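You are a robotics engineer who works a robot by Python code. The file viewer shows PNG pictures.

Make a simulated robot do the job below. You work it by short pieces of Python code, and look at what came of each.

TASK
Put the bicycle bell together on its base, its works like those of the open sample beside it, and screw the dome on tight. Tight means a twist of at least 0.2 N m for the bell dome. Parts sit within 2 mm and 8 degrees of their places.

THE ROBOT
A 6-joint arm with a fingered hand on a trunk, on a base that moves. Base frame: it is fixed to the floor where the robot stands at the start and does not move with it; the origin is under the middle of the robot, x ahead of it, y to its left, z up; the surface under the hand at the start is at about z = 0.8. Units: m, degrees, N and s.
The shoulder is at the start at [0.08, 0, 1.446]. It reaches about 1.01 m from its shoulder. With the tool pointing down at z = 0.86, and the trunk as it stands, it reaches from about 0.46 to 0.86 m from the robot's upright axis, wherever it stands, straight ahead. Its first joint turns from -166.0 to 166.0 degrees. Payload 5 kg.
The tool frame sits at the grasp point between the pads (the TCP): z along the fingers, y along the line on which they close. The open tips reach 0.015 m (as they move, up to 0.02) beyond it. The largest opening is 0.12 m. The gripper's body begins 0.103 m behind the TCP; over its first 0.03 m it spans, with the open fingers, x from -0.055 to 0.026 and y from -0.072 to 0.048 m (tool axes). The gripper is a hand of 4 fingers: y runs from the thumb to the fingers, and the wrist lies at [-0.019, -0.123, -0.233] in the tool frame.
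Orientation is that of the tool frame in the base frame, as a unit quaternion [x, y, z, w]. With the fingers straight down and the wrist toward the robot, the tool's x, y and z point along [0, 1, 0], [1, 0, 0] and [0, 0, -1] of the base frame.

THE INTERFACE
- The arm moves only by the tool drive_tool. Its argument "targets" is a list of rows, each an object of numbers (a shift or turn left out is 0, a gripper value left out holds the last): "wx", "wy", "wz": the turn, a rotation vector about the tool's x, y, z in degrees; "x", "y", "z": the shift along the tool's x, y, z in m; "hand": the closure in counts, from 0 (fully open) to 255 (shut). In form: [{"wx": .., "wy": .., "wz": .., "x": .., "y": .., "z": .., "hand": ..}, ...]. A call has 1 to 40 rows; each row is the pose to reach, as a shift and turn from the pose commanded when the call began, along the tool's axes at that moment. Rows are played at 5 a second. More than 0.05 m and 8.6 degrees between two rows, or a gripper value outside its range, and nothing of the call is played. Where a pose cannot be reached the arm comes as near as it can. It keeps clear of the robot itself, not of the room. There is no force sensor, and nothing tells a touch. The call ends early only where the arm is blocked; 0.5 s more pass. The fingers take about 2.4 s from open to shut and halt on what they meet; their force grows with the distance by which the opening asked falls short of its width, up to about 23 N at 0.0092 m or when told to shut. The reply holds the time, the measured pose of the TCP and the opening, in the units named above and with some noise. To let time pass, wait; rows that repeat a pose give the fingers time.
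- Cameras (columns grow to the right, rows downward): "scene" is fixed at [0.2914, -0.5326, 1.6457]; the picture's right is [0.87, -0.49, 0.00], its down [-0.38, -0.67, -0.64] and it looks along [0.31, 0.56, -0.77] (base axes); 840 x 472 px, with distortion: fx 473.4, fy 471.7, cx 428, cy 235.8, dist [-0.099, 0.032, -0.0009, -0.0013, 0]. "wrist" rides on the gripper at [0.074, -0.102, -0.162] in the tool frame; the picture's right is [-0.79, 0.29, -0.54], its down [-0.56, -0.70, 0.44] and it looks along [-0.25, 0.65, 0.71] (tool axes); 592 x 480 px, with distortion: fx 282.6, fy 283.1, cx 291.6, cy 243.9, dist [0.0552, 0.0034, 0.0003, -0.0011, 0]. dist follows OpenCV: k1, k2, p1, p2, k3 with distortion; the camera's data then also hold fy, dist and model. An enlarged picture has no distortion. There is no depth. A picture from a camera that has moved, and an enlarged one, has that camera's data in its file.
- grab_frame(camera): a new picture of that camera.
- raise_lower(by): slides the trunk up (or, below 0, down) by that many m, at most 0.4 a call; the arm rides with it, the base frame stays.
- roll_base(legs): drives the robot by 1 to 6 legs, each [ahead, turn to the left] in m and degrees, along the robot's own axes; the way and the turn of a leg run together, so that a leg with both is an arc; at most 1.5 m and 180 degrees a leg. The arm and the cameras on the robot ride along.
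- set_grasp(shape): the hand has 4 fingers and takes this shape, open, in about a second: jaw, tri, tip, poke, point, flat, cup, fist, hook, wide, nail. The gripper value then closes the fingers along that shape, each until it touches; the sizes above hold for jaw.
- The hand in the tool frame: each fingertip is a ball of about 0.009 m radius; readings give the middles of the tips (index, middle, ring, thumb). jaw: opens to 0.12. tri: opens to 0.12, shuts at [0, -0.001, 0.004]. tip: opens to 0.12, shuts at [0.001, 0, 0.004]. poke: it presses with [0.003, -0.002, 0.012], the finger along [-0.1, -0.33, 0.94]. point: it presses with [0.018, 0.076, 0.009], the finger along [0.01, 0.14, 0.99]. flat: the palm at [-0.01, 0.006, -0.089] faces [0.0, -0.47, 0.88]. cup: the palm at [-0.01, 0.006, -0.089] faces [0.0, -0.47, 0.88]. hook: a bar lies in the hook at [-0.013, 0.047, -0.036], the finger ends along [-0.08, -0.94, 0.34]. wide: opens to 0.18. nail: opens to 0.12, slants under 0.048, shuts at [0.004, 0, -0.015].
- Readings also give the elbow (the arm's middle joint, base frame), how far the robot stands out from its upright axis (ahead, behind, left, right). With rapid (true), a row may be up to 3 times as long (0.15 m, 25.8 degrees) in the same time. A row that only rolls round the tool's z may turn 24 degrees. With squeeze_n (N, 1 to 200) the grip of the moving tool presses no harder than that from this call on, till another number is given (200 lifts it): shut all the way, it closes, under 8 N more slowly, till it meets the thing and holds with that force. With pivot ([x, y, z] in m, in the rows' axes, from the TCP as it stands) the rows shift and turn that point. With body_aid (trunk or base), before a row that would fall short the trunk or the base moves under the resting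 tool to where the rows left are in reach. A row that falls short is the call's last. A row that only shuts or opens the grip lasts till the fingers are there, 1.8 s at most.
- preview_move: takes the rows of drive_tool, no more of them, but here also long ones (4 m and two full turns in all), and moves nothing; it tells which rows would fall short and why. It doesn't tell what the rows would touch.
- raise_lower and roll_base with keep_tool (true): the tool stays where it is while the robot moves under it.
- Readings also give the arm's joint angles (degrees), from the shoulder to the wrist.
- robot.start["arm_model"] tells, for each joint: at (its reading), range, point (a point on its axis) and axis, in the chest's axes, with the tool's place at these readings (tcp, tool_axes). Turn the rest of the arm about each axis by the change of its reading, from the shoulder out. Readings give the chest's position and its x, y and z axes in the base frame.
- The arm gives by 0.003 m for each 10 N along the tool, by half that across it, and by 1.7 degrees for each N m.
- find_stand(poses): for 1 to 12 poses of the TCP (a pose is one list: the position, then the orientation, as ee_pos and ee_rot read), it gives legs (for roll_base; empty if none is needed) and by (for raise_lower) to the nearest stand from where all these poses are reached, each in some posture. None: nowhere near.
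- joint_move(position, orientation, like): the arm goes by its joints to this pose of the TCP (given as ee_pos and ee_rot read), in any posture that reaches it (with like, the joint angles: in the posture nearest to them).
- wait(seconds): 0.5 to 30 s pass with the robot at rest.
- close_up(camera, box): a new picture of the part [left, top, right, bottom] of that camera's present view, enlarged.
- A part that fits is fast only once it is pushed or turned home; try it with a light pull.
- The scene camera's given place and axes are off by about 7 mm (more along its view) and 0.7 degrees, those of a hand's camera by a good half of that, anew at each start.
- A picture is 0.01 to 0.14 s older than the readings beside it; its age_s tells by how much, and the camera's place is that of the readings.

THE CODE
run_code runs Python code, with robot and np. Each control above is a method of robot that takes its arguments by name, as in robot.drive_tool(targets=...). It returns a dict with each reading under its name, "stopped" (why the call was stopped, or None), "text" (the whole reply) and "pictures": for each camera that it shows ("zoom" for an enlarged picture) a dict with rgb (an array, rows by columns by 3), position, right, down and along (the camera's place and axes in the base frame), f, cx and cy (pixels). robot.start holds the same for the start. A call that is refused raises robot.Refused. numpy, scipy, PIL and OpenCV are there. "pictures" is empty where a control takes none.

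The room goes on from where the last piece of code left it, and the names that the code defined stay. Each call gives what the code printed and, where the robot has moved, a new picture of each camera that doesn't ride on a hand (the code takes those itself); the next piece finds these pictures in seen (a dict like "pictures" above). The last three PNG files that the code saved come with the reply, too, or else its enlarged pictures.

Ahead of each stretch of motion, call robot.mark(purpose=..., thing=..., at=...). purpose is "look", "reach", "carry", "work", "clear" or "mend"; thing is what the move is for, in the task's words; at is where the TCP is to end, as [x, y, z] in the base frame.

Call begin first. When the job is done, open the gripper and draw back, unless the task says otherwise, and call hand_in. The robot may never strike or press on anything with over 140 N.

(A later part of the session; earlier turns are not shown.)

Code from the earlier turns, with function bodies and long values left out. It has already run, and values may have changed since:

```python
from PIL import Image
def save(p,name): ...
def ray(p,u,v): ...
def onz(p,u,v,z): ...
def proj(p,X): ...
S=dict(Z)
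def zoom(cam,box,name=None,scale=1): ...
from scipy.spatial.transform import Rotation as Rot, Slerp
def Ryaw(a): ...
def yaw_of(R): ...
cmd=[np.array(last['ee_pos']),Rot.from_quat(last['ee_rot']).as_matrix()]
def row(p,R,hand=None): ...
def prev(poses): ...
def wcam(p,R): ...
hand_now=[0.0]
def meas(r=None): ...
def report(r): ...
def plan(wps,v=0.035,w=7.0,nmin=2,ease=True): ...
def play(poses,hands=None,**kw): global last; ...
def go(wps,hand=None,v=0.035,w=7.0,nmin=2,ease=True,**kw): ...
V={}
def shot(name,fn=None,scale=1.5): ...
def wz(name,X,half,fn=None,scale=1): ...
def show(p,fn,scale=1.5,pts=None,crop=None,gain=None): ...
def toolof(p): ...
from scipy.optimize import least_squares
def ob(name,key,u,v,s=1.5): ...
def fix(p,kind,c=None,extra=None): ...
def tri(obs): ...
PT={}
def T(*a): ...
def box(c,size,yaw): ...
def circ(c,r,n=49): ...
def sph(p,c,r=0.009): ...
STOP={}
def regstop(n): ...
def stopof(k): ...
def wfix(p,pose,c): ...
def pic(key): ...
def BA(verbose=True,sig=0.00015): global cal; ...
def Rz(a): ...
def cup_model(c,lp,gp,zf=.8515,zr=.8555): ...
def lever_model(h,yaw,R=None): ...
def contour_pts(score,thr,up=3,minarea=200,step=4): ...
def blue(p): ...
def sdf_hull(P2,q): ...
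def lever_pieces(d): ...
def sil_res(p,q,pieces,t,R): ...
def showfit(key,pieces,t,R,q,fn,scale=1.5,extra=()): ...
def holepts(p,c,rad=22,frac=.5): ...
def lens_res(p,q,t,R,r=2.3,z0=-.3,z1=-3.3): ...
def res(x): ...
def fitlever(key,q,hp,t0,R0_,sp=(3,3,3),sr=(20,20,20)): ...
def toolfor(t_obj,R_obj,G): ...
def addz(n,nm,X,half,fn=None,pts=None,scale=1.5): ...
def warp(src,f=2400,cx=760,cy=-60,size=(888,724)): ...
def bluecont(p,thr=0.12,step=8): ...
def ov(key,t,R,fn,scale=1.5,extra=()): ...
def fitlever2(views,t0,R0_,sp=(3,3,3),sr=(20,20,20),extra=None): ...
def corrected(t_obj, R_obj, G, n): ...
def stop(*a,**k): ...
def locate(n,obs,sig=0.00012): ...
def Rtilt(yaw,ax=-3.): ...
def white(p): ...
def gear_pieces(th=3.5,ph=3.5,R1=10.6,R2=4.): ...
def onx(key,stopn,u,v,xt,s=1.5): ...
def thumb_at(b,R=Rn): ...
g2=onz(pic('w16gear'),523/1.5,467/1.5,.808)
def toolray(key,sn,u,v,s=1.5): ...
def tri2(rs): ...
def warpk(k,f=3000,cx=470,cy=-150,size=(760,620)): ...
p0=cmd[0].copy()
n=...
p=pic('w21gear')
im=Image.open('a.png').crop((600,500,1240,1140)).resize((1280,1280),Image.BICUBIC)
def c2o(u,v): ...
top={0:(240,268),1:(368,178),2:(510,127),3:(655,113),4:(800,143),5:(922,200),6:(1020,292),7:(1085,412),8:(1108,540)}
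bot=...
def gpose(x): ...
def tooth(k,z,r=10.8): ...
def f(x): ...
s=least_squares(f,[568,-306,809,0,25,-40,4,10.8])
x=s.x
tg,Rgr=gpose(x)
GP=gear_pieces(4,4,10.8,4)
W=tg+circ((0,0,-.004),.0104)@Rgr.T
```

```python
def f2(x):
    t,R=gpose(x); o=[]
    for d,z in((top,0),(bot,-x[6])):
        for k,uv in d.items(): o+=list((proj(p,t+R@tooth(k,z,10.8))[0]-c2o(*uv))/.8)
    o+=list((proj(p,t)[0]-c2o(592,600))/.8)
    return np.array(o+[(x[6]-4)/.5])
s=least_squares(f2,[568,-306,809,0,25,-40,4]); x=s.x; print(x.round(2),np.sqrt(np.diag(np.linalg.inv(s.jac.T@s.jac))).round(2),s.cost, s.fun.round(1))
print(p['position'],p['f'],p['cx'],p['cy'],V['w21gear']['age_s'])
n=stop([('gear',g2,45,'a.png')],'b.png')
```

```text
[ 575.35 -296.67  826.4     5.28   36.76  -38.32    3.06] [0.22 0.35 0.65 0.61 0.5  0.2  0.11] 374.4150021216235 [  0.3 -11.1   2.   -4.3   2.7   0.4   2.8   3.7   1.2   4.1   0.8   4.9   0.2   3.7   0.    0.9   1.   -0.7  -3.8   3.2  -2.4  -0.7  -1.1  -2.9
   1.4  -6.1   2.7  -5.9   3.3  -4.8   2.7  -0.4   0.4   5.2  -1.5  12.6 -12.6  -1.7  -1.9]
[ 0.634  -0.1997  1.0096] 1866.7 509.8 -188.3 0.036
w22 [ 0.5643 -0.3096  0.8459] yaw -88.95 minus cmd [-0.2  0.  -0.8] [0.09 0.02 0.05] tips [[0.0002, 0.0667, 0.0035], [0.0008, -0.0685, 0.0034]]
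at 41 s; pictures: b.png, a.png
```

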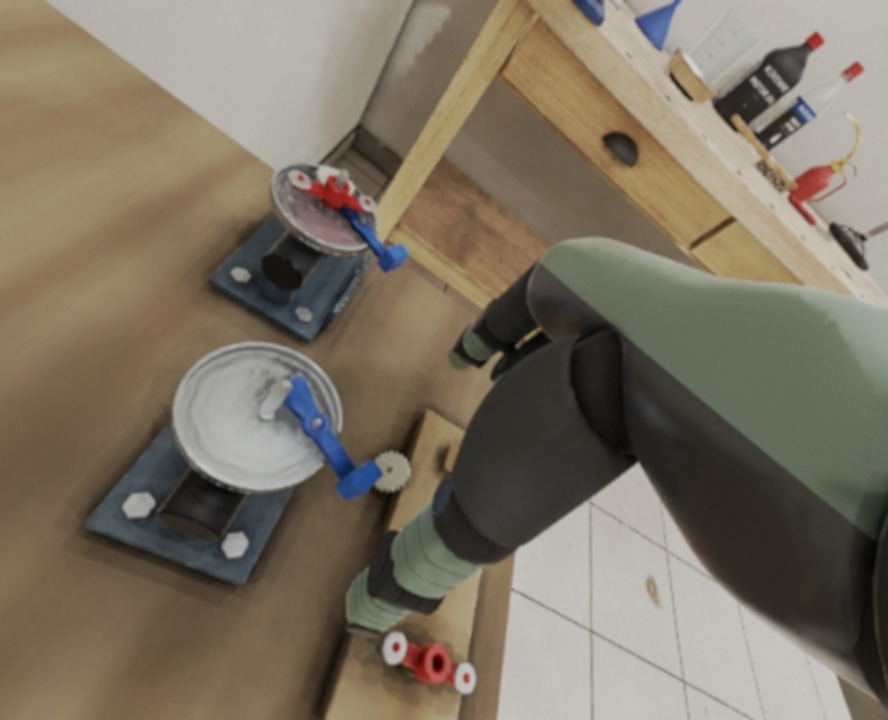

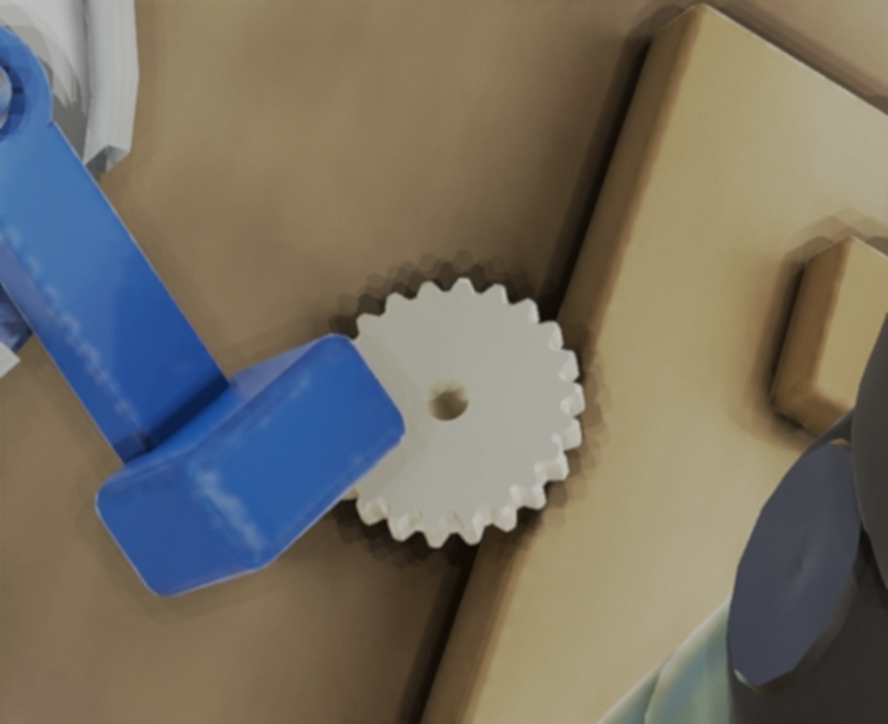

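```python
def tooth(k,z,r=10.8,pitch=15): a=np.radians(-pitch*k); return np.array([r*np.cos(a),r*np.sin(a),z])*1e-3
def f3(x):
    t,R=gpose(x); o=[]
    for d,z in((top,0),(bot,-x[6])):
        for k,uv in d.items(): o+=list((proj(p,t+R@tooth(k,z,x[8],x[7]))[0]-c2o(*uv))/.8)
    o+=list((proj(p,t)[0]-c2o(592,600))/.8)
    low=min((t+P_@R.T)[:,2].min() for P_ in gear_pieces(4,4,10.4,4))
    return np.array(o+[(x[6]-4)/.5,(x[8]-10.8)/.15,(low-.8001)/.0005])
s=least_squares(f3,[568,-306,809,0,25,-40,4,16,10.8]); x=s.x; print(x.round(2),np.sqrt(np.diag(np.linalg.inv(s.jac.T@s.jac))).round(2),s.cost,360/x[7])
tg,Rgr=gpose(x); print('axis',Rgr[:,2],np.degrees(np.arccos(Rgr[2,2])))
for P_ in GP: W=tg+P_@Rgr.T; print(W[W[:,2].argmin()],W[W[:,0].argmin()])
showfit('w21gear',GP,tg,Rgr,None,'a.png',2,[np.array([(.5563,-.2777,.8083),(.561,-.3548,.8083)])])
```

```text
[ 568.84 -306.01  809.6    -8.63   36.75  -25.32    3.8    16.39   10.82] [0.17 0.28 0.5  1.02 0.79 0.49 0.15 0.05 0.05] 9.28856525929725 21.96208717323771
axis [0.596  0.1399 0.7907] 37.751390509366836
[ 0.5744 -0.3034  0.7999] [ 0.5579 -0.3042  0.8125]
[ 0.567  -0.306   0.8008] [ 0.5609 -0.3067  0.8056]
at 41 s; pictures: a.png
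```

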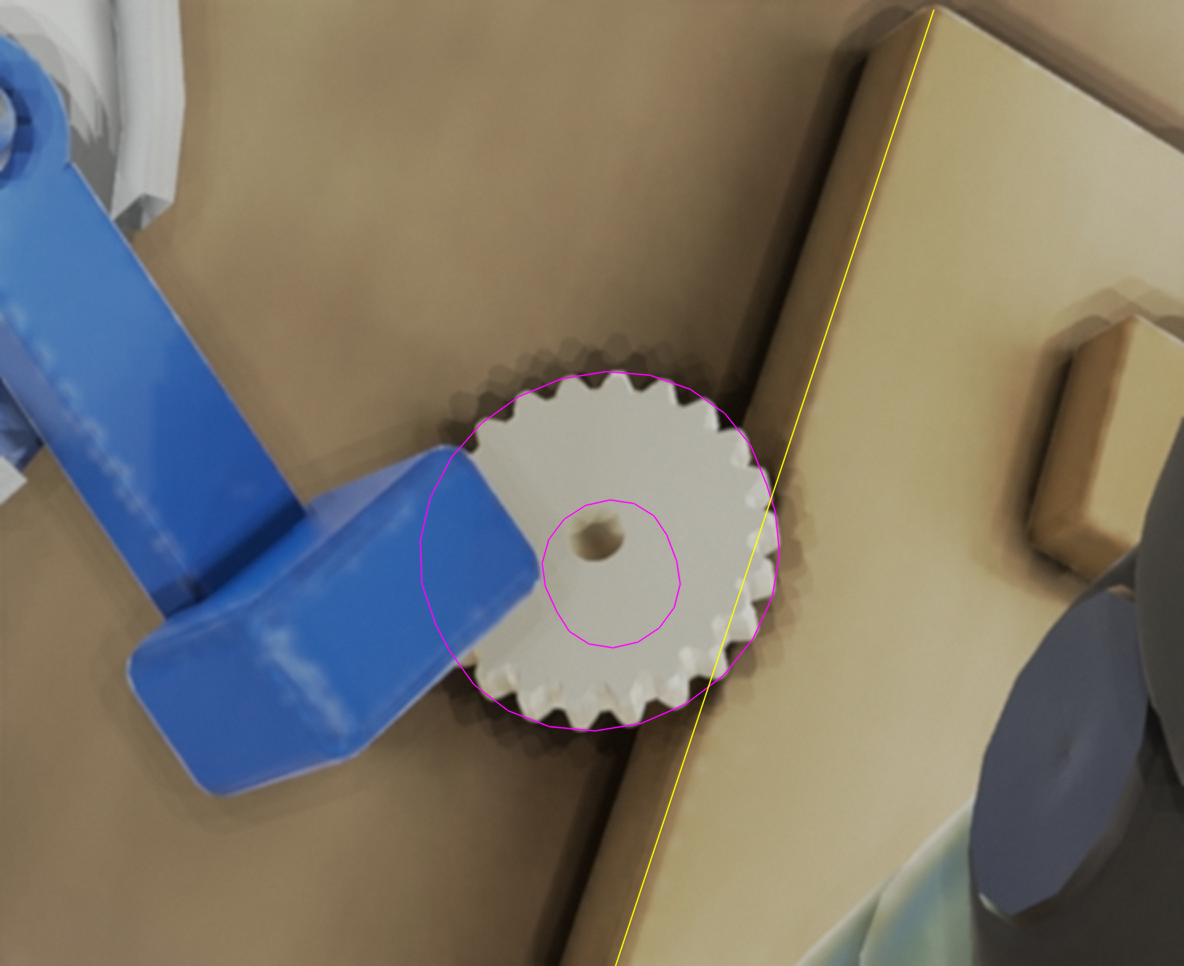

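```python
Rq=Rtilt(-85.5,-2.3); mid=np.array([.0006,-.0010,.0042])
def tcp_for(P_,R): return np.array(P_)-R@mid
pA=tcp_for((.5677,-.3068,.8118),Rq); pB=tcp_for((.5677,-.3070,.8078),Rq)
robot.mark(purpose='mend',thing='gear',at=[float(a) for a in pB])
poses=plan([(pA+[0,0,.022],Rq)],nmin=7)
c0=(cmd[0].copy(),cmd[1].copy())
poses+=[(pA+[0,0,z],Rq) for z in (.016,.010,.004,0)]+[(pB,Rq)]
hands=list(np.linspace(0,197,9)[1:].round())+[197]*4
r=play(poses,hands,squeeze_n=12)
n=stop([('gear',tg,50,None),('base',np.array([.622,-.265,.85]),85,'b.png'),('red',PT['redhole'],50,'c.png')])
t,R=STOP[n]['fit']; tips=[t+R@q for q in STOP[n]['tips'][[0,3]]]; print(tips)
p=pic(n+'gear'); showfit(n+'gear',GP,tg,Rgr,None,'a.png',1.5,[sph(p,tips[0]),sph(p,tips[1],.01)])
print({m:(proj(pic(n+'red'),PT[m])[0]*1.5).round().tolist() for m in ['riv1','riv2','redhole']},{m:(proj(pic(n+'base'),PT[m])[0]*1.5).round().tolist() for m in ['post','lpin','gpin']})
```

```text
t 44.0 stopped None pos [ 0.5698 -0.3067  0.8153] yaw -85.4 err mm [2.6 1.2 3.3] rot err [ 0.37 -0.47  0.1 ] open 0.0242
w23 [ 0.5691 -0.3073  0.8154] yaw -85.45 minus cmd [2.  0.6 3.4] [ 0.38 -0.48  0.07] tips [[0.0018, 0.022, 0.005], [-0.0011, -0.0218, 0.003]]
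[array([ 0.5727, -0.3293,  0.8112]), array([ 0.5664, -0.2858,  0.8116])]
{'riv1': [171.0, 291.0], 'riv2': [625.0, 531.0], 'redhole': [444.0, 416.0]} {'post': [488.0, 42.0], 'lpin': [587.0, 228.0], 'gpin': [449.0, 27.0]}
at 44 s; pictures: scene, b.png, c.png, a.png
```

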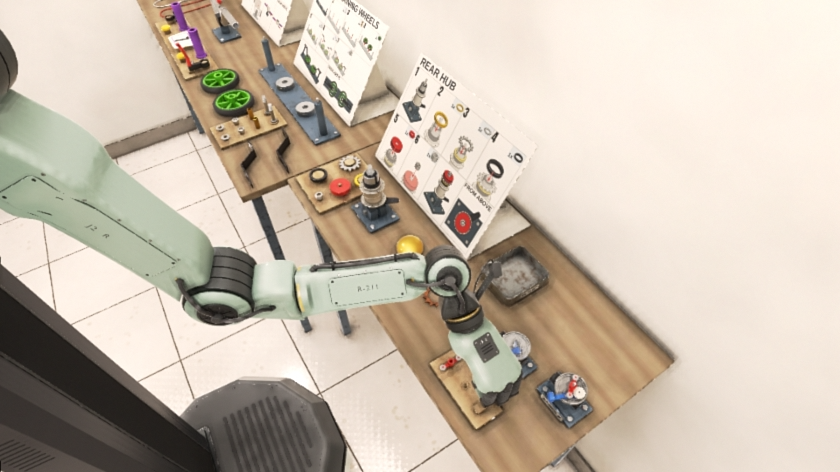

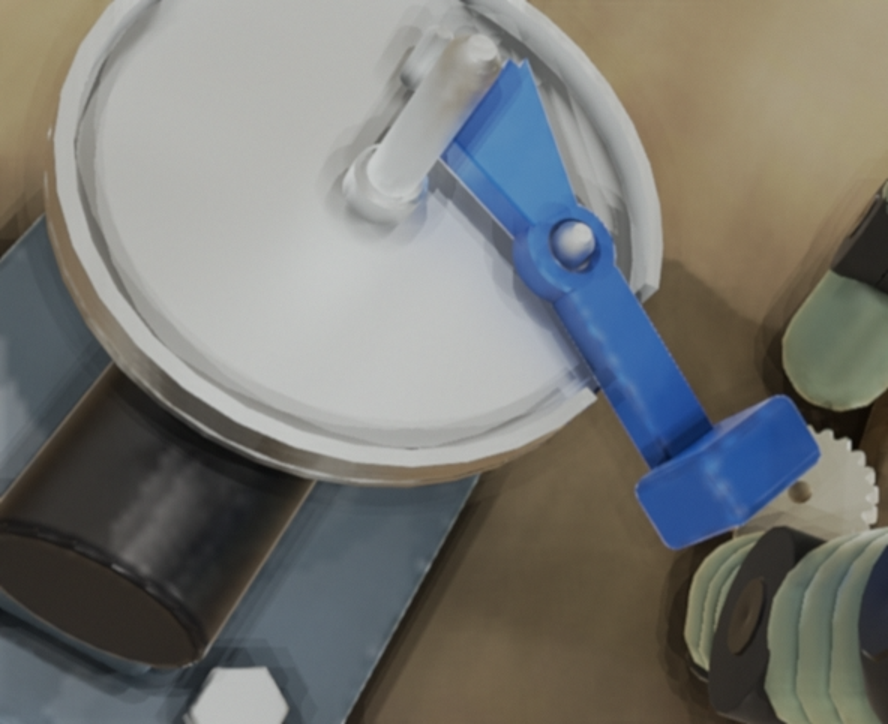

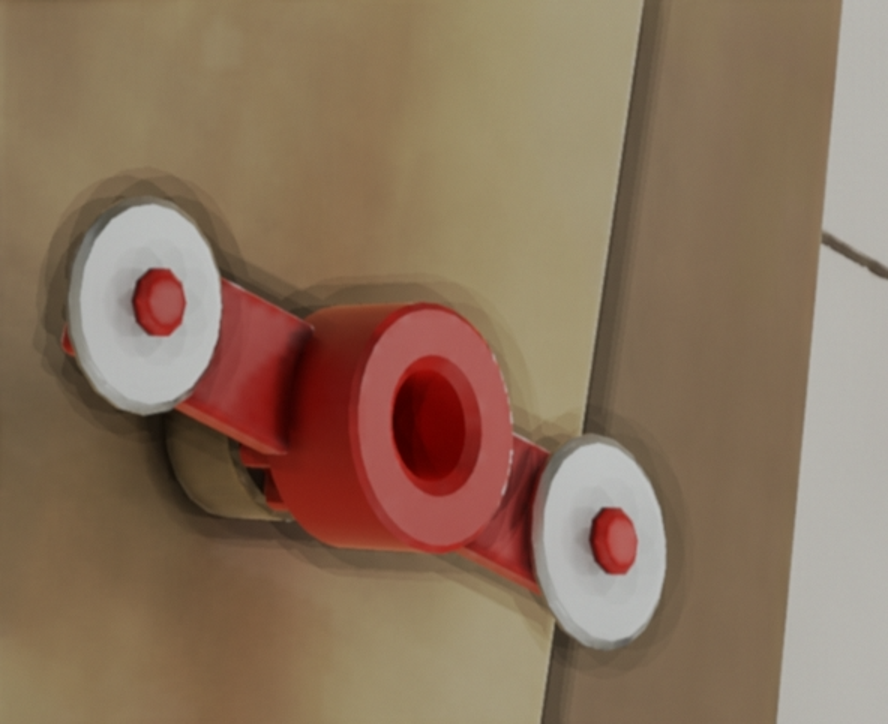

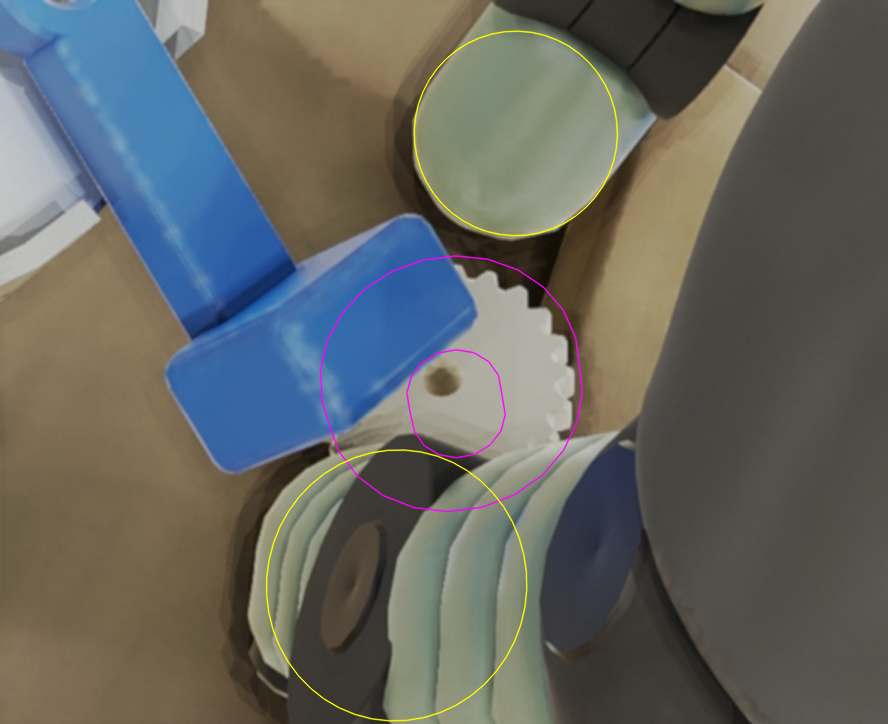

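```python
locate('w23',[('riv1','w23red',161,302),('riv2','w23red',616,541),('redhole','w23red',436,426),('post','w23base',483,47),('lpin','w23base',582,235)])
t,R=STOP['w23']['fit']; tips=[t+R@q for q in STOP['w23']['tips'][[0,3]]]; print(tips)
p=pic('w23gear'); showfit('w23gear',GP,tg,Rgr,None,'a.png',2,[sph(p,tips[0]),sph(p,tips[1],.01),circ(tg,.0003),np.array([(.5563,-.2777,.8083),(.561,-.3548,.8083)])])
print('hole tri',tri([(pic('w21gear'),*c2o(592,600)),(p,442/1.5,379/1.5)]))
```

```text
located [ 0.5691 -0.3079  0.8159] minus cmd [ 1.91 -0.02  3.82] res [ 0.07 -0.04  0.04  0.01 -0.02  0.02 -0.06  0.15 -0.01 -0.16]
[array([ 0.5727, -0.3298,  0.8116]), array([ 0.5663, -0.2864,  0.8121])]
hole tri [ 0.5676 -0.3078  0.8064]
at 44 s; pictures: a.png
```

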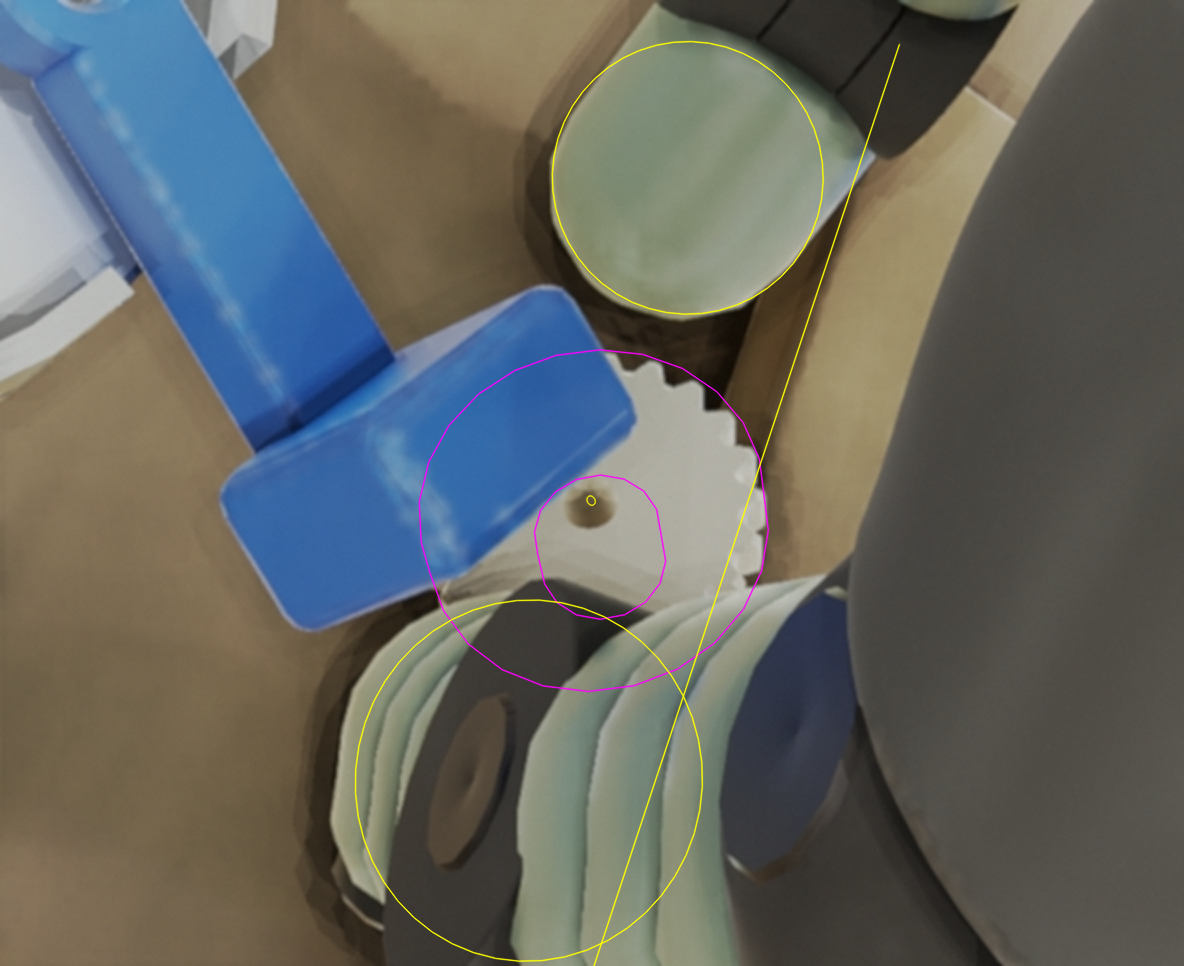

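```python
Rq=Rtilt(-90,-1.7); pB=tcp_for((.5692,-.3075,.8107),Rq)
r=play([(pB+[.0003,0,.001],Rtilt(-88,-2)),(pB,Rq)],[197,197])
r=play([(pB,Rq)],[255],squeeze_n=1.5)
n=stop([('gear',tg,50,None),('red',PT['redhole'],50,'c.png')])
t,R=STOP[n]['fit']; tips=[t+R@q for q in STOP[n]['tips'][[0,3]]]; print(tips)
p=pic(n+'gear'); showfit(n+'gear',GP,tg,Rgr,None,'a.png',2,[sph(p,tips[0]),sph(p,tips[1],.01)])
print({m:(proj(pic(n+'red'),PT[m])[0]*1.5).round().tolist() for m in ['riv1','riv2','redhole']})
```

```text
t 44.8 stopped None pos [ 0.5686 -0.3079  0.8165] yaw -89.8 err mm [0.  0.5 1.6] rot err [ 0.1  -0.34  0.23] open 0.0263
t 46.0 stopped None pos [ 0.5694 -0.3086  0.8163] yaw -89.9 err mm [ 0.8 -0.2  1.4] rot err [ 0.21 -0.34  0.12] open 0.0136
w24 [ 0.5696 -0.3086  0.816 ] yaw -89.81 minus cmd [ 1.  -0.2  1. ] [ 0.17 -0.35  0.2 ] tips [[0.0029, 0.0147, 0.0054], [-0.001, -0.0181, 0.004]]
[array([ 0.5725, -0.3234,  0.811 ]), array([ 0.5685, -0.2906,  0.8115])]
{'riv1': [172.0, 323.0], 'riv2': [619.0, 506.0], 'redhole': [443.0, 420.0]}
at 46 s; pictures: scene, c.png, a.png
```

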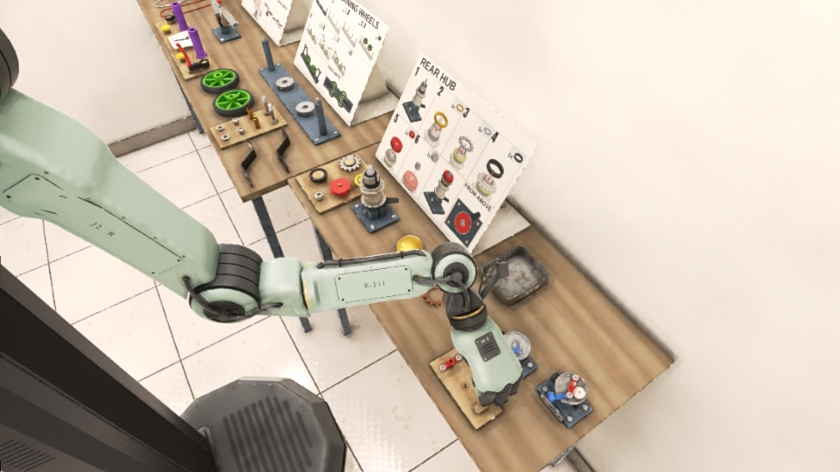

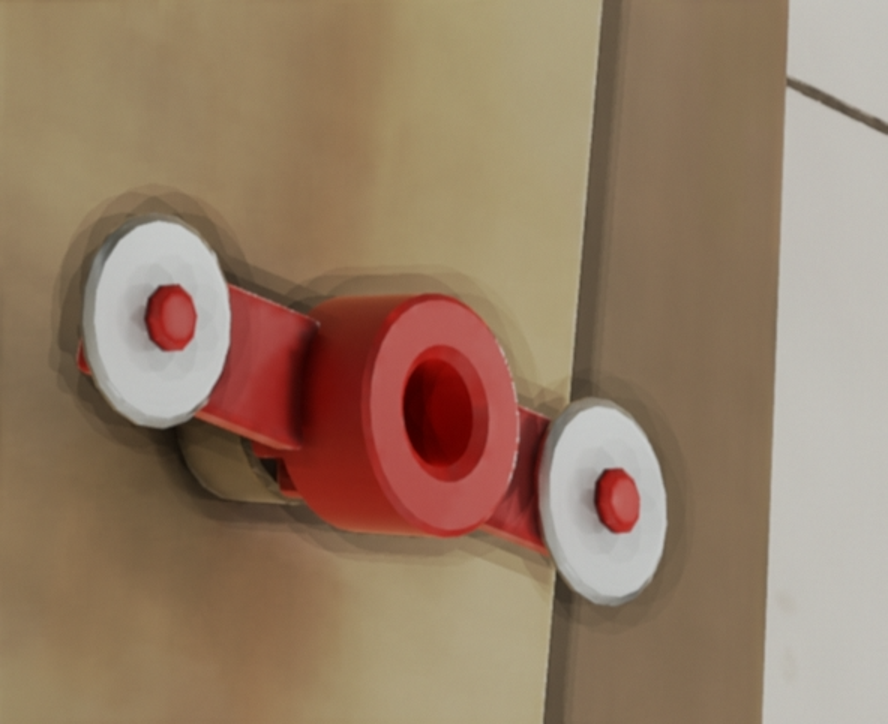

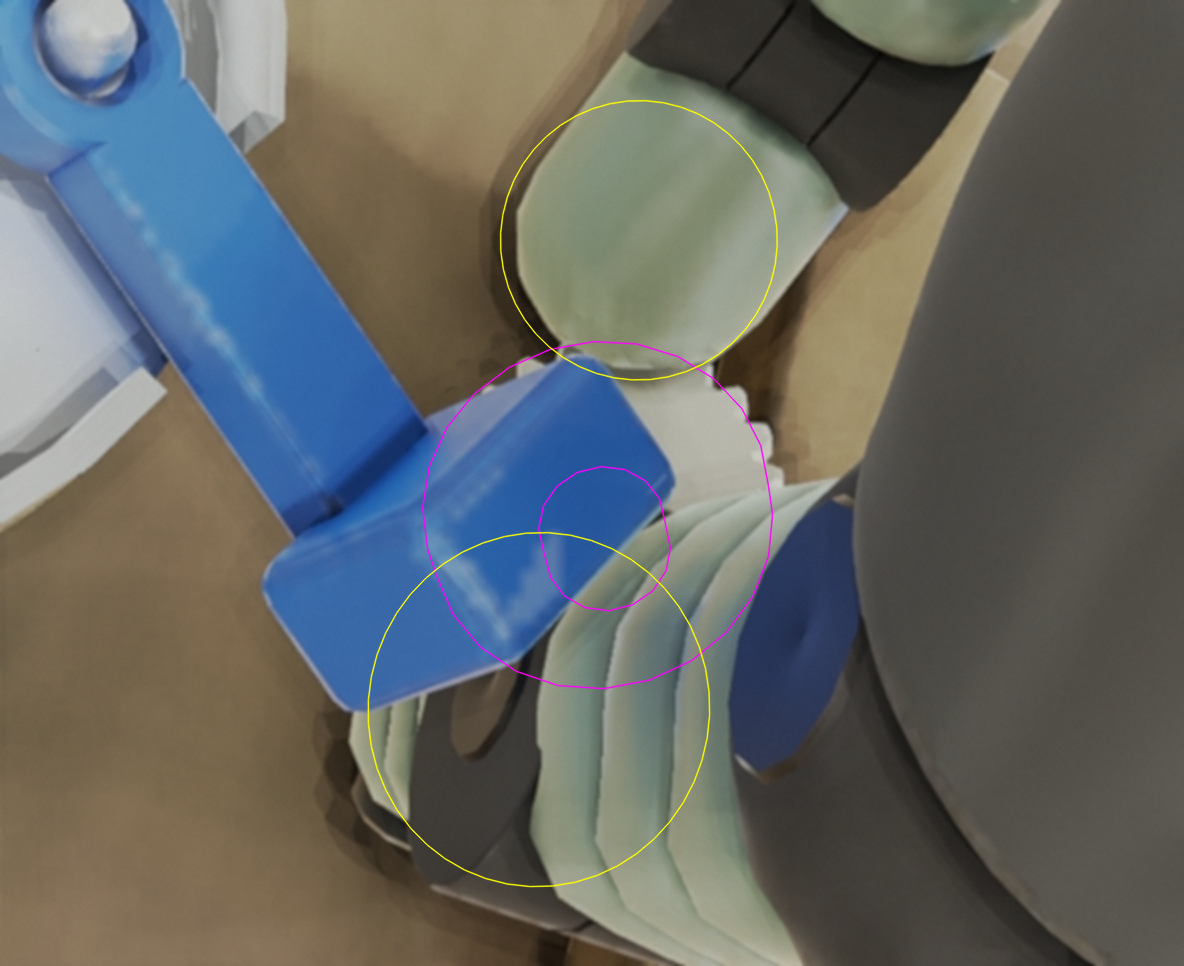

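```python
p0=cmd[0].copy()
a=p0+[.002,-.017,.002]; b=p0+[.012,-.032,.002]
robot.mark(purpose='mend',thing='gear',at=[float(v) for v in b])
r=play([(a,Rq),(b,Rq),(b,Rq)],[255,255,180],squeeze_n=1.5)
n=stop([('gear',np.array([.58,-.338,.808]),50,'a.png'),('red',PT['redhole'],50,None),('base',np.array([.625,-.275,.855]),85,'c.png')],'b.png')
t,R=STOP[n]['fit']; tips=[t+R@q for q in STOP[n]['tips'][[0,3]]]; print(tips)
print({m:(proj(pic(n+'base'),PT[m])[0]*1.5).round().tolist() for m in ['post','lpin','gpin']})
```

```text
t 47.5 stopped None pos [ 0.5804 -0.3407  0.8173] yaw -89.9 err mm [-0.2 -0.3  0.4] rot err [ 0.21 -0.23  0.12] open 0.036
w25 [ 0.5801 -0.3412  0.8174] yaw -89.85 minus cmd [-0.5 -0.8  0.5] [ 0.24 -0.13  0.15] tips [[0.0012, 0.0258, 0.0047], [-0.0004, -0.0268, 0.003]]
[array([ 0.5814, -0.3671,  0.8134]), array([ 0.5797, -0.3145,  0.8138])]
{'post': [423.0, 201.0], 'lpin': [557.0, 323.0], 'gpin': [379.0, 93.0]}
at 48 s; pictures: scene, b.png, a.png, c.png
```

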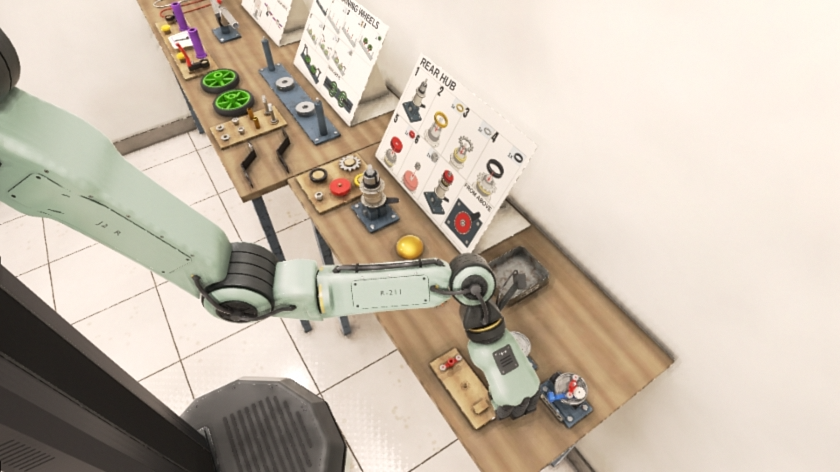

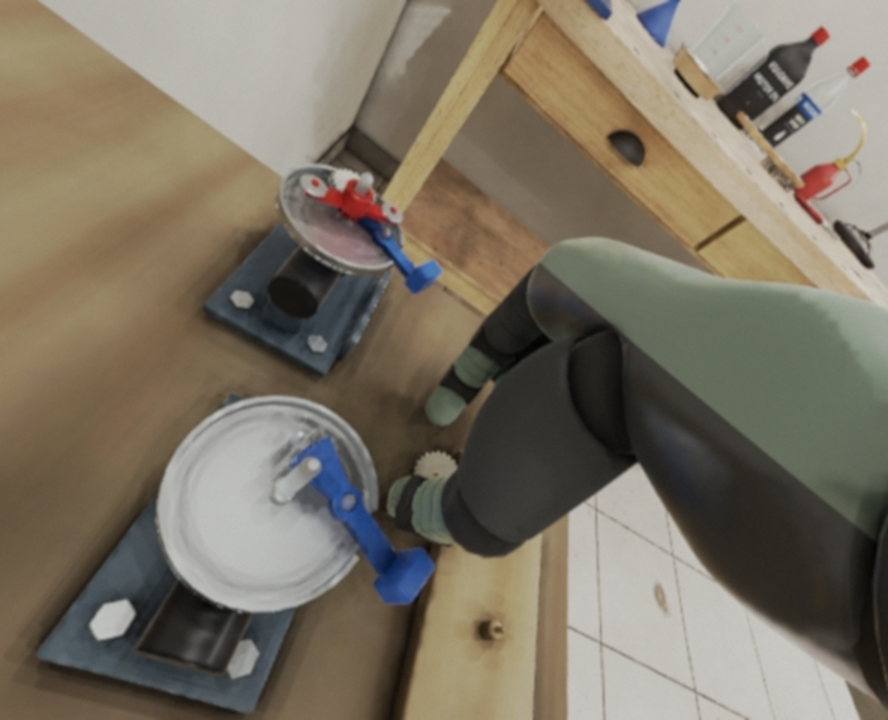

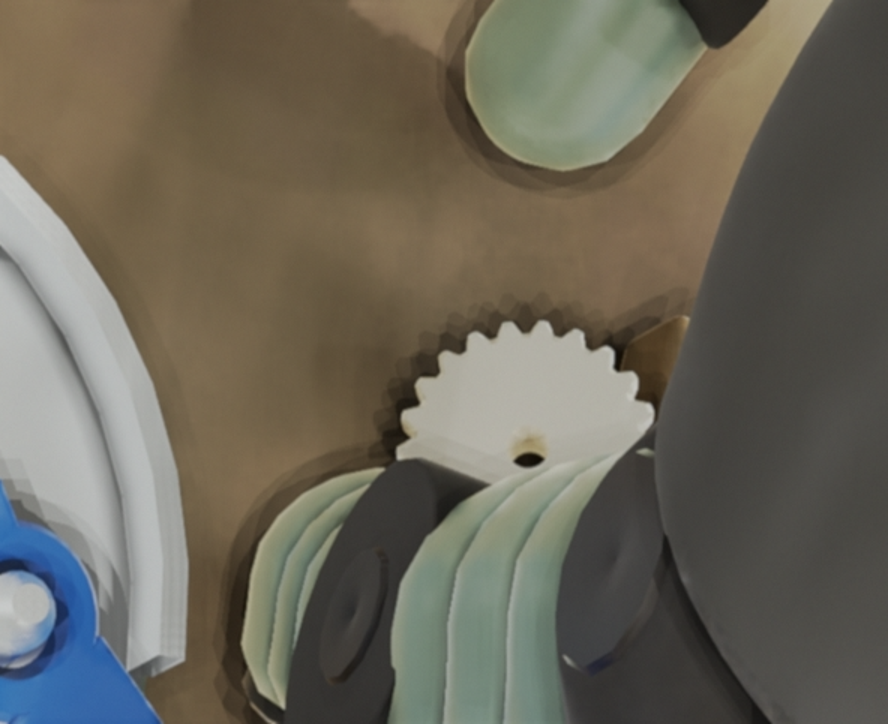

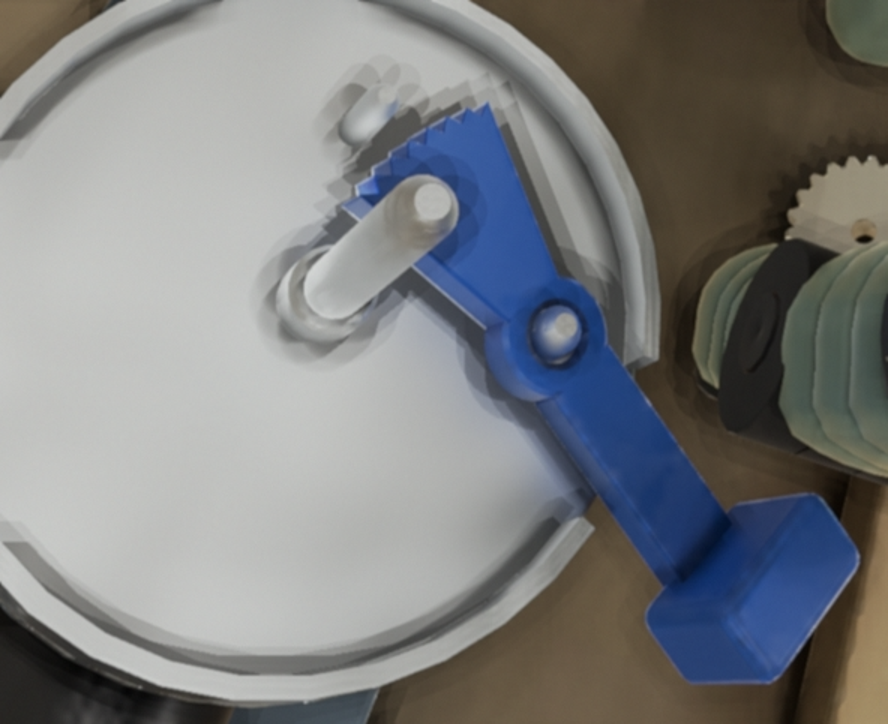

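```python
locate('w25',[('post','w25base',432,201),('lpin','w25base',564,324),('gpin','w25base',386,93)])
p=pic('w25gear'); show(p,'a.png',3); im=Image.open('a.png').crop((740,580,1380,1020)).resize((1280,880),Image.BICUBIC); im.save('a.png')
S['h25']=zoom('scene',[484,380,524,410],'b.png',1.2)
```

```text
located [ 0.5806 -0.341   0.8172] minus cmd [-0.03 -0.64  0.25] res [-0.06 -0.01  0.01 -0.04  0.02  0.04]
at 48 s; pictures: a.png, b.png
```

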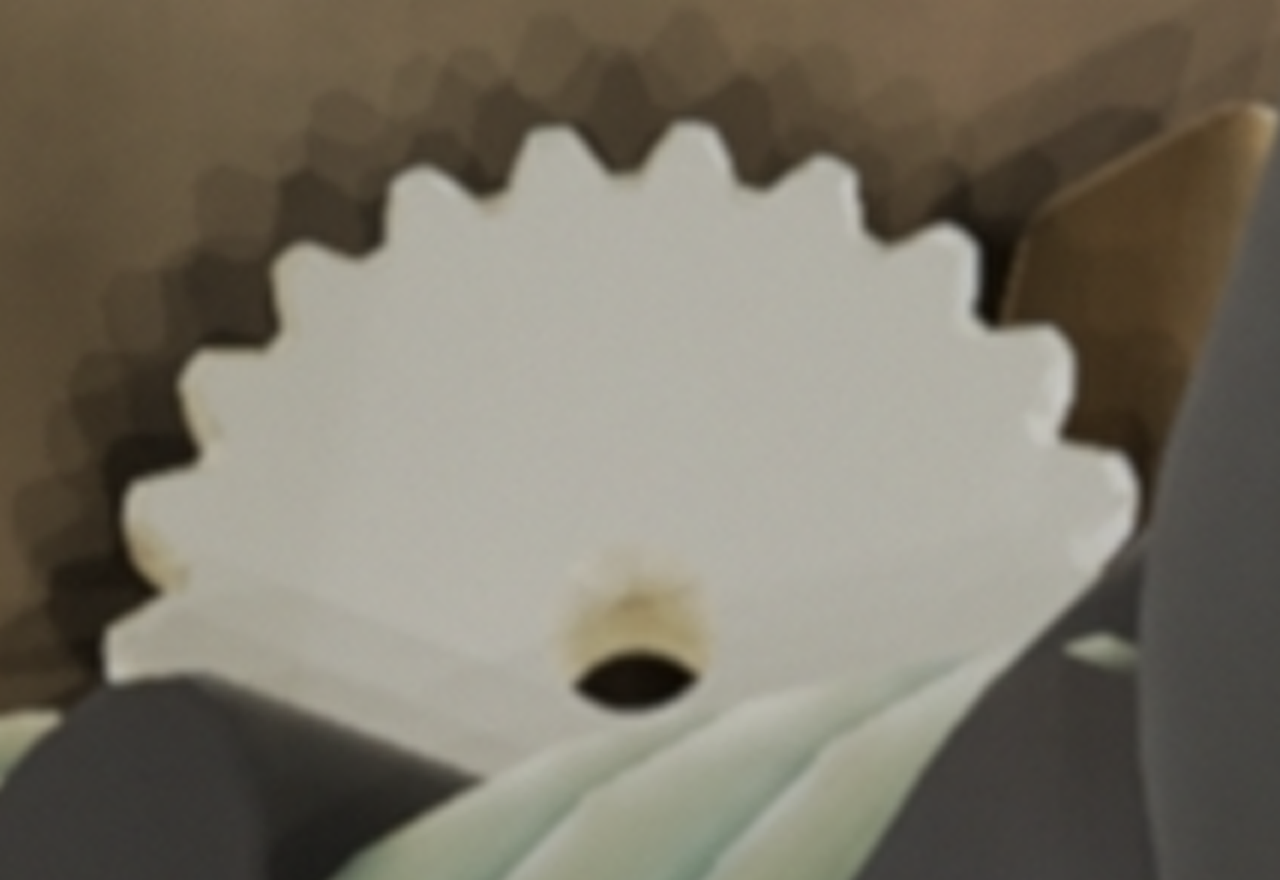

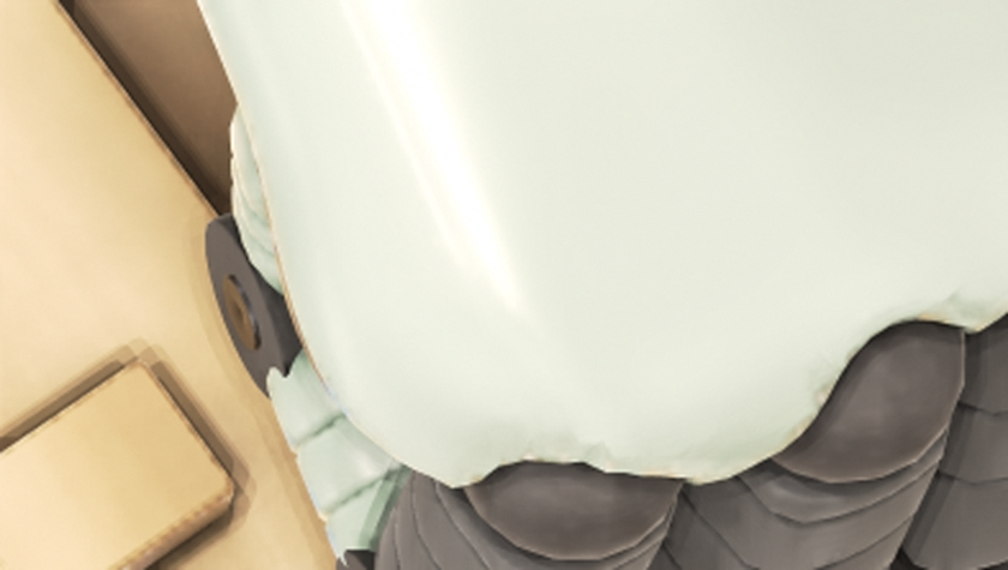

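```python
def fitgear(p,top,bot,hole,holebot,x0,conv,table=None,prior=None):
    def f(x):
        t,R=gpose(x); o=[]
        for d,z in((top,0),(bot,-4)):
            for k,uv in d.items(): o+=list((proj(p,t+R@tooth(k,z,10.8,360/22))[0]-conv(*uv))/.8)
        if hole: o+=list((proj(p,t)[0]-conv(*hole))/.8)
        if holebot: o+=list((proj(p,t+R@[0,0,-.008])[0]-conv(*holebot))/1.5)
        if table: o.append((min((t+P_@R.T)[:,2].min() for P_ in gear_pieces(4,4,9.6,3.6))-table)/.0006)
        if prior: o+=list(prior(t,R))
        return np.array(o)
    s=least_squares(f,x0); x=s.x; t,R=gpose(x)
    print(x.round(2),'sd',np.sqrt(np.diag(np.linalg.inv(s.jac.T@s.jac))).round(2),'cost %.1f'%s.cost,'tilt %.1f az %.1f'%(np.degrees(np.arccos(R[2,2])),np.degrees(np.arctan2(R[1,2],R[0,2]))))
    return t,R
cv=lambda u,v:np.array([(740+(u+.5)/2)/3-.5,(580+(v+.5)/2)/3-.5])
top=dict(enumerate([(103,648),(127,497),(189,364),(285,250),(406,170),(548,127),(694,123),(838,163),(960,232),(1055,335),(1118,462)]))
tg,Rgr=fitgear(p,top,{},(637,632),(635,730),[573,-337,809,-15,25,-25],cv,table=.8001)
fitgear(p,top,{},(637,632),(635,730),[573,-337,809,-15,25,-25],cv)
for P_ in GP: W=tg+P_@Rgr.T; print(W[W[:,2].argmin()],W[W[:,0].argmin()])
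```

```text
[ 571.93 -334.56  809.57  -16.54   30.69   21.99] sd [0.22 0.28 0.44 1.23 1.31 0.53] cost 7.7 tilt 34.9 az 28.3
[ 572.3  -334.05  810.41  -15.88   30.53   21.96] sd [0.29 0.4  0.64 1.27 1.29 0.53] cost 6.1 tilt 34.4 az 27.5
[ 0.5782 -0.3325  0.8002] [ 0.5606 -0.3334  0.8113]
[ 0.571  -0.3356  0.8007] [ 0.5645 -0.3364  0.805 ]
at 48 s; pictures: none, as the robot has not moved
```

```python
p0=cmd[0].copy(); print(p0)
r=play([(p0+[0,0,-.003],Rq),(p0+[0,0,-.0055],Rq)],[180,180])
n=stop([('gear',tg,50,'a.png'),('base',np.array([.625,-.275,.855]),85,'c.png')])
t,R=STOP[n]['fit']; tips=[t+R@q for q in STOP[n]['tips'][[0,3]]]; print(tips)
print({m:(proj(pic(n+'base'),PT[m])[0]*1.5).round().tolist() for m in ['post','lpin','gpin']})
```

```text
[ 0.5806 -0.3404  0.8169]
t 48.4 stopped None pos [ 0.5817 -0.34    0.8157] yaw -89.8 err mm [1.1 0.4 4.3] rot err [ 0.55 -0.45  0.24] open 0.0365
w26 [ 0.5813 -0.3408  0.8157] yaw -89.78 minus cmd [ 0.7 -0.4  4.3] [ 0.5  -0.42  0.23] tips [[0.0012, 0.0258, 0.0047], [-0.0004, -0.0268, 0.003]]
[array([ 0.5826, -0.3666,  0.8116]), array([ 0.5808, -0.314 ,  0.8122])]
{'post': [424.0, 199.0], 'lpin': [557.0, 322.0], 'gpin': [379.0, 91.0]}
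at 48 s; pictures: scene, a.png, c.png
```

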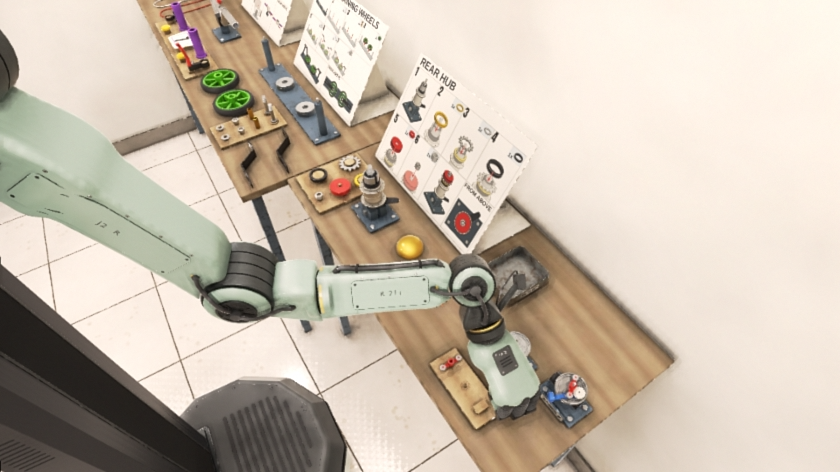

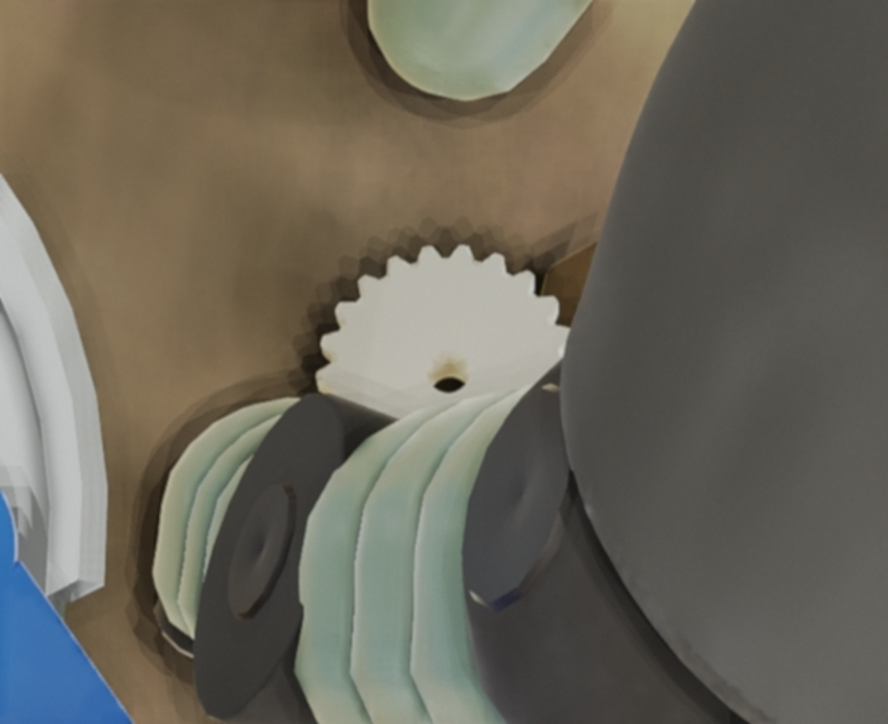

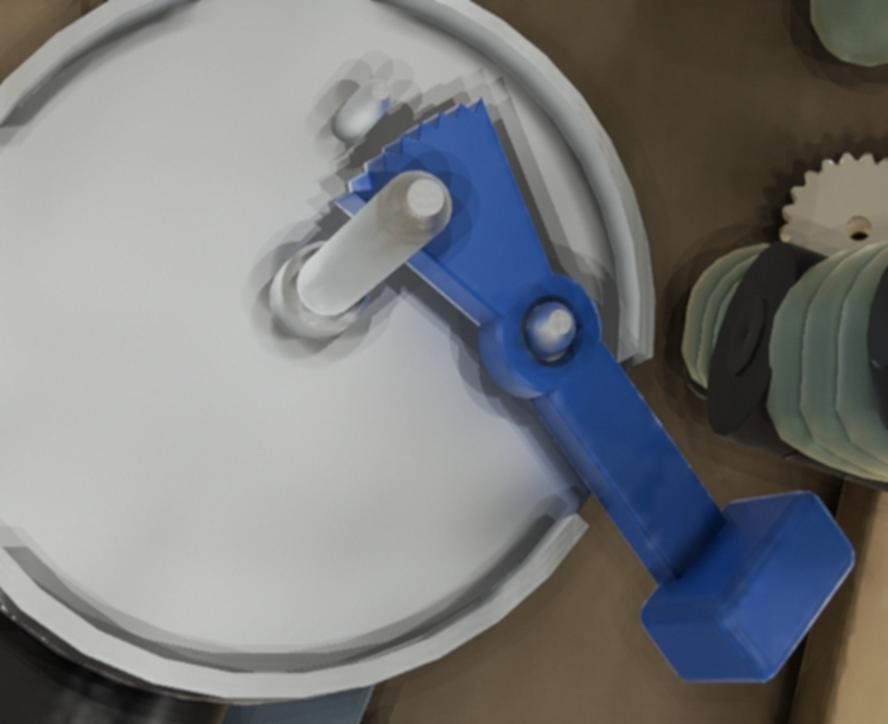

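```python
locate('w26',[('post','w26base',424,197),('lpin','w26base',557,320),('gpin','w26base',379,89)])
pa,pb=pic('w21gear'),pic('w25gear')
print('top',tri([(pa,703/1.5,6/1.5),(pb,*cv(1250,105)),(pic('lev'),700,338),(pic('w3lev'),322/1.5,69/1.5)]))
def z_on_vertical(p,u,v,xy):
    o,d=ray(p,u,v); s=((np.array(xy)-o[:2])@d[:2])/(d[:2]@d[:2]); X=o+s*d; return X,np.linalg.norm(X[:2]-xy)*1e3
c=tri([(pa,703/1.5,6/1.5),(pb,*cv(1250,105)),(pic('lev'),700,338),(pic('w3lev'),322/1.5,69/1.5)])
print(z_on_vertical(pa,650/1.5,45/1.5,c[:2]),z_on_vertical(pb,*cv(1040,212),c[:2]))
print('bottom',tri([(pa,650/1.5,45/1.5),(pb,*cv(1040,212)),(pic('w6lev'),569/1.5,101/1.5),(pic('lev'),693,360)]))
def dz(key,top,bot,s=1.5):
    p=pic(key); A=onz(p,top[0]/s,top[1]/s,.8085); return A,z_on_vertical(p,bot[0]/s,bot[1]/s,A[:2])
print(dz('w6lev',(602,72),(569,101)),dz('w7lev',(677,72),(644,101)))
t,R=STOP['w26']['fit']; tips=[t+R@q for q in STOP['w26']['tips'][[0,3]]]; print(tips)
addz('w26','idx',tips[0],35); p=pic('w26idx'); show(p,'a.png',1.8,[sph(p,tips[0]),circ((*tips[0][:2],.8003),.003)],gain=(20,190))
addz('w26','th',tips[1],40); p=pic('w26th'); show(p,'b.png',1.8,[sph(p,tips[1],.01),circ((*tips[1][:2],.8003),.003)],gain=(0,170))
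```

```text
located [ 0.5812 -0.3406  0.8157] minus cmd [ 0.58 -0.27  4.29] res [-0.03 -0.02  0.04 -0.   -0.    0.03]
top [ 0.5609 -0.3554  0.8082]
(array([ 0.5606, -0.3553,  0.7983]), np.float64(0.35209938400250107)) (array([ 0.5609, -0.3554,  0.8001]), np.float64(0.010708401348875258))
bottom [ 0.561  -0.3551  0.7994]
Traceback (most recent call last):
  File "code66", line 11, in <module>
    print(dz('w6lev',(602,72),(569,101)),dz('w7lev',(677,72),(644,101)))
                                         ~~^^^^^^^^^^^^^^^^^^^^^^^^^^^^
  File "code66", line 10, in dz
    p=pic(key); A=onz(p,top[0]/s,top[1]/s,.8085); return A,z_on_vertical(p,bot[0]/s,bot[1]/s,A[:2])
  File "code15", line 11, in pic
    def pic(key): return wfix(V[key],STOP[stopof(key)]['fit'],cal) if key in V else fix(S[key],'s')
                                     ~~~~^^^^^^^^^^^^^
KeyError: 'w7'
at 48 s; pictures: none, as the robot has not moved
```

```python
print(dz('w6lev',(602,72),(569,101)))
t,R=STOP['w26']['fit']; tips=[t+R@q for q in STOP['w26']['tips'][[0,3]]]; print(tips)
addz('w26','idx',tips[0],35); p=pic('w26idx'); show(p,'a.png',1.8,[sph(p,tips[0]),circ((*tips[0][:2],.8),.002)],gain=(20,190))
addz('w26','th',tips[1],40); p=pic('w26th'); show(p,'b.png',1.8,[sph(p,tips[1],.01),circ((*tips[1][:2],.8),.002)],gain=(0,170))
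u,v=proj(fix(seen['scene'],'s'),tips[0])[0]; S['h26']=zoom('scene',[u-25,v-20,u+25,v+20]); p=pic('h26'); show(p,'c.png',1.3,[sph(p,tips[0])])
```

```text
(array([ 0.5608, -0.3553,  0.8085]), (array([ 0.5606, -0.355 ,  0.7986]), np.float64(0.3801624378663193)))
[array([ 0.5825, -0.3665,  0.8116]), array([ 0.5807, -0.3139,  0.8122])]
at 48 s; pictures: a.png, b.png, c.png
```

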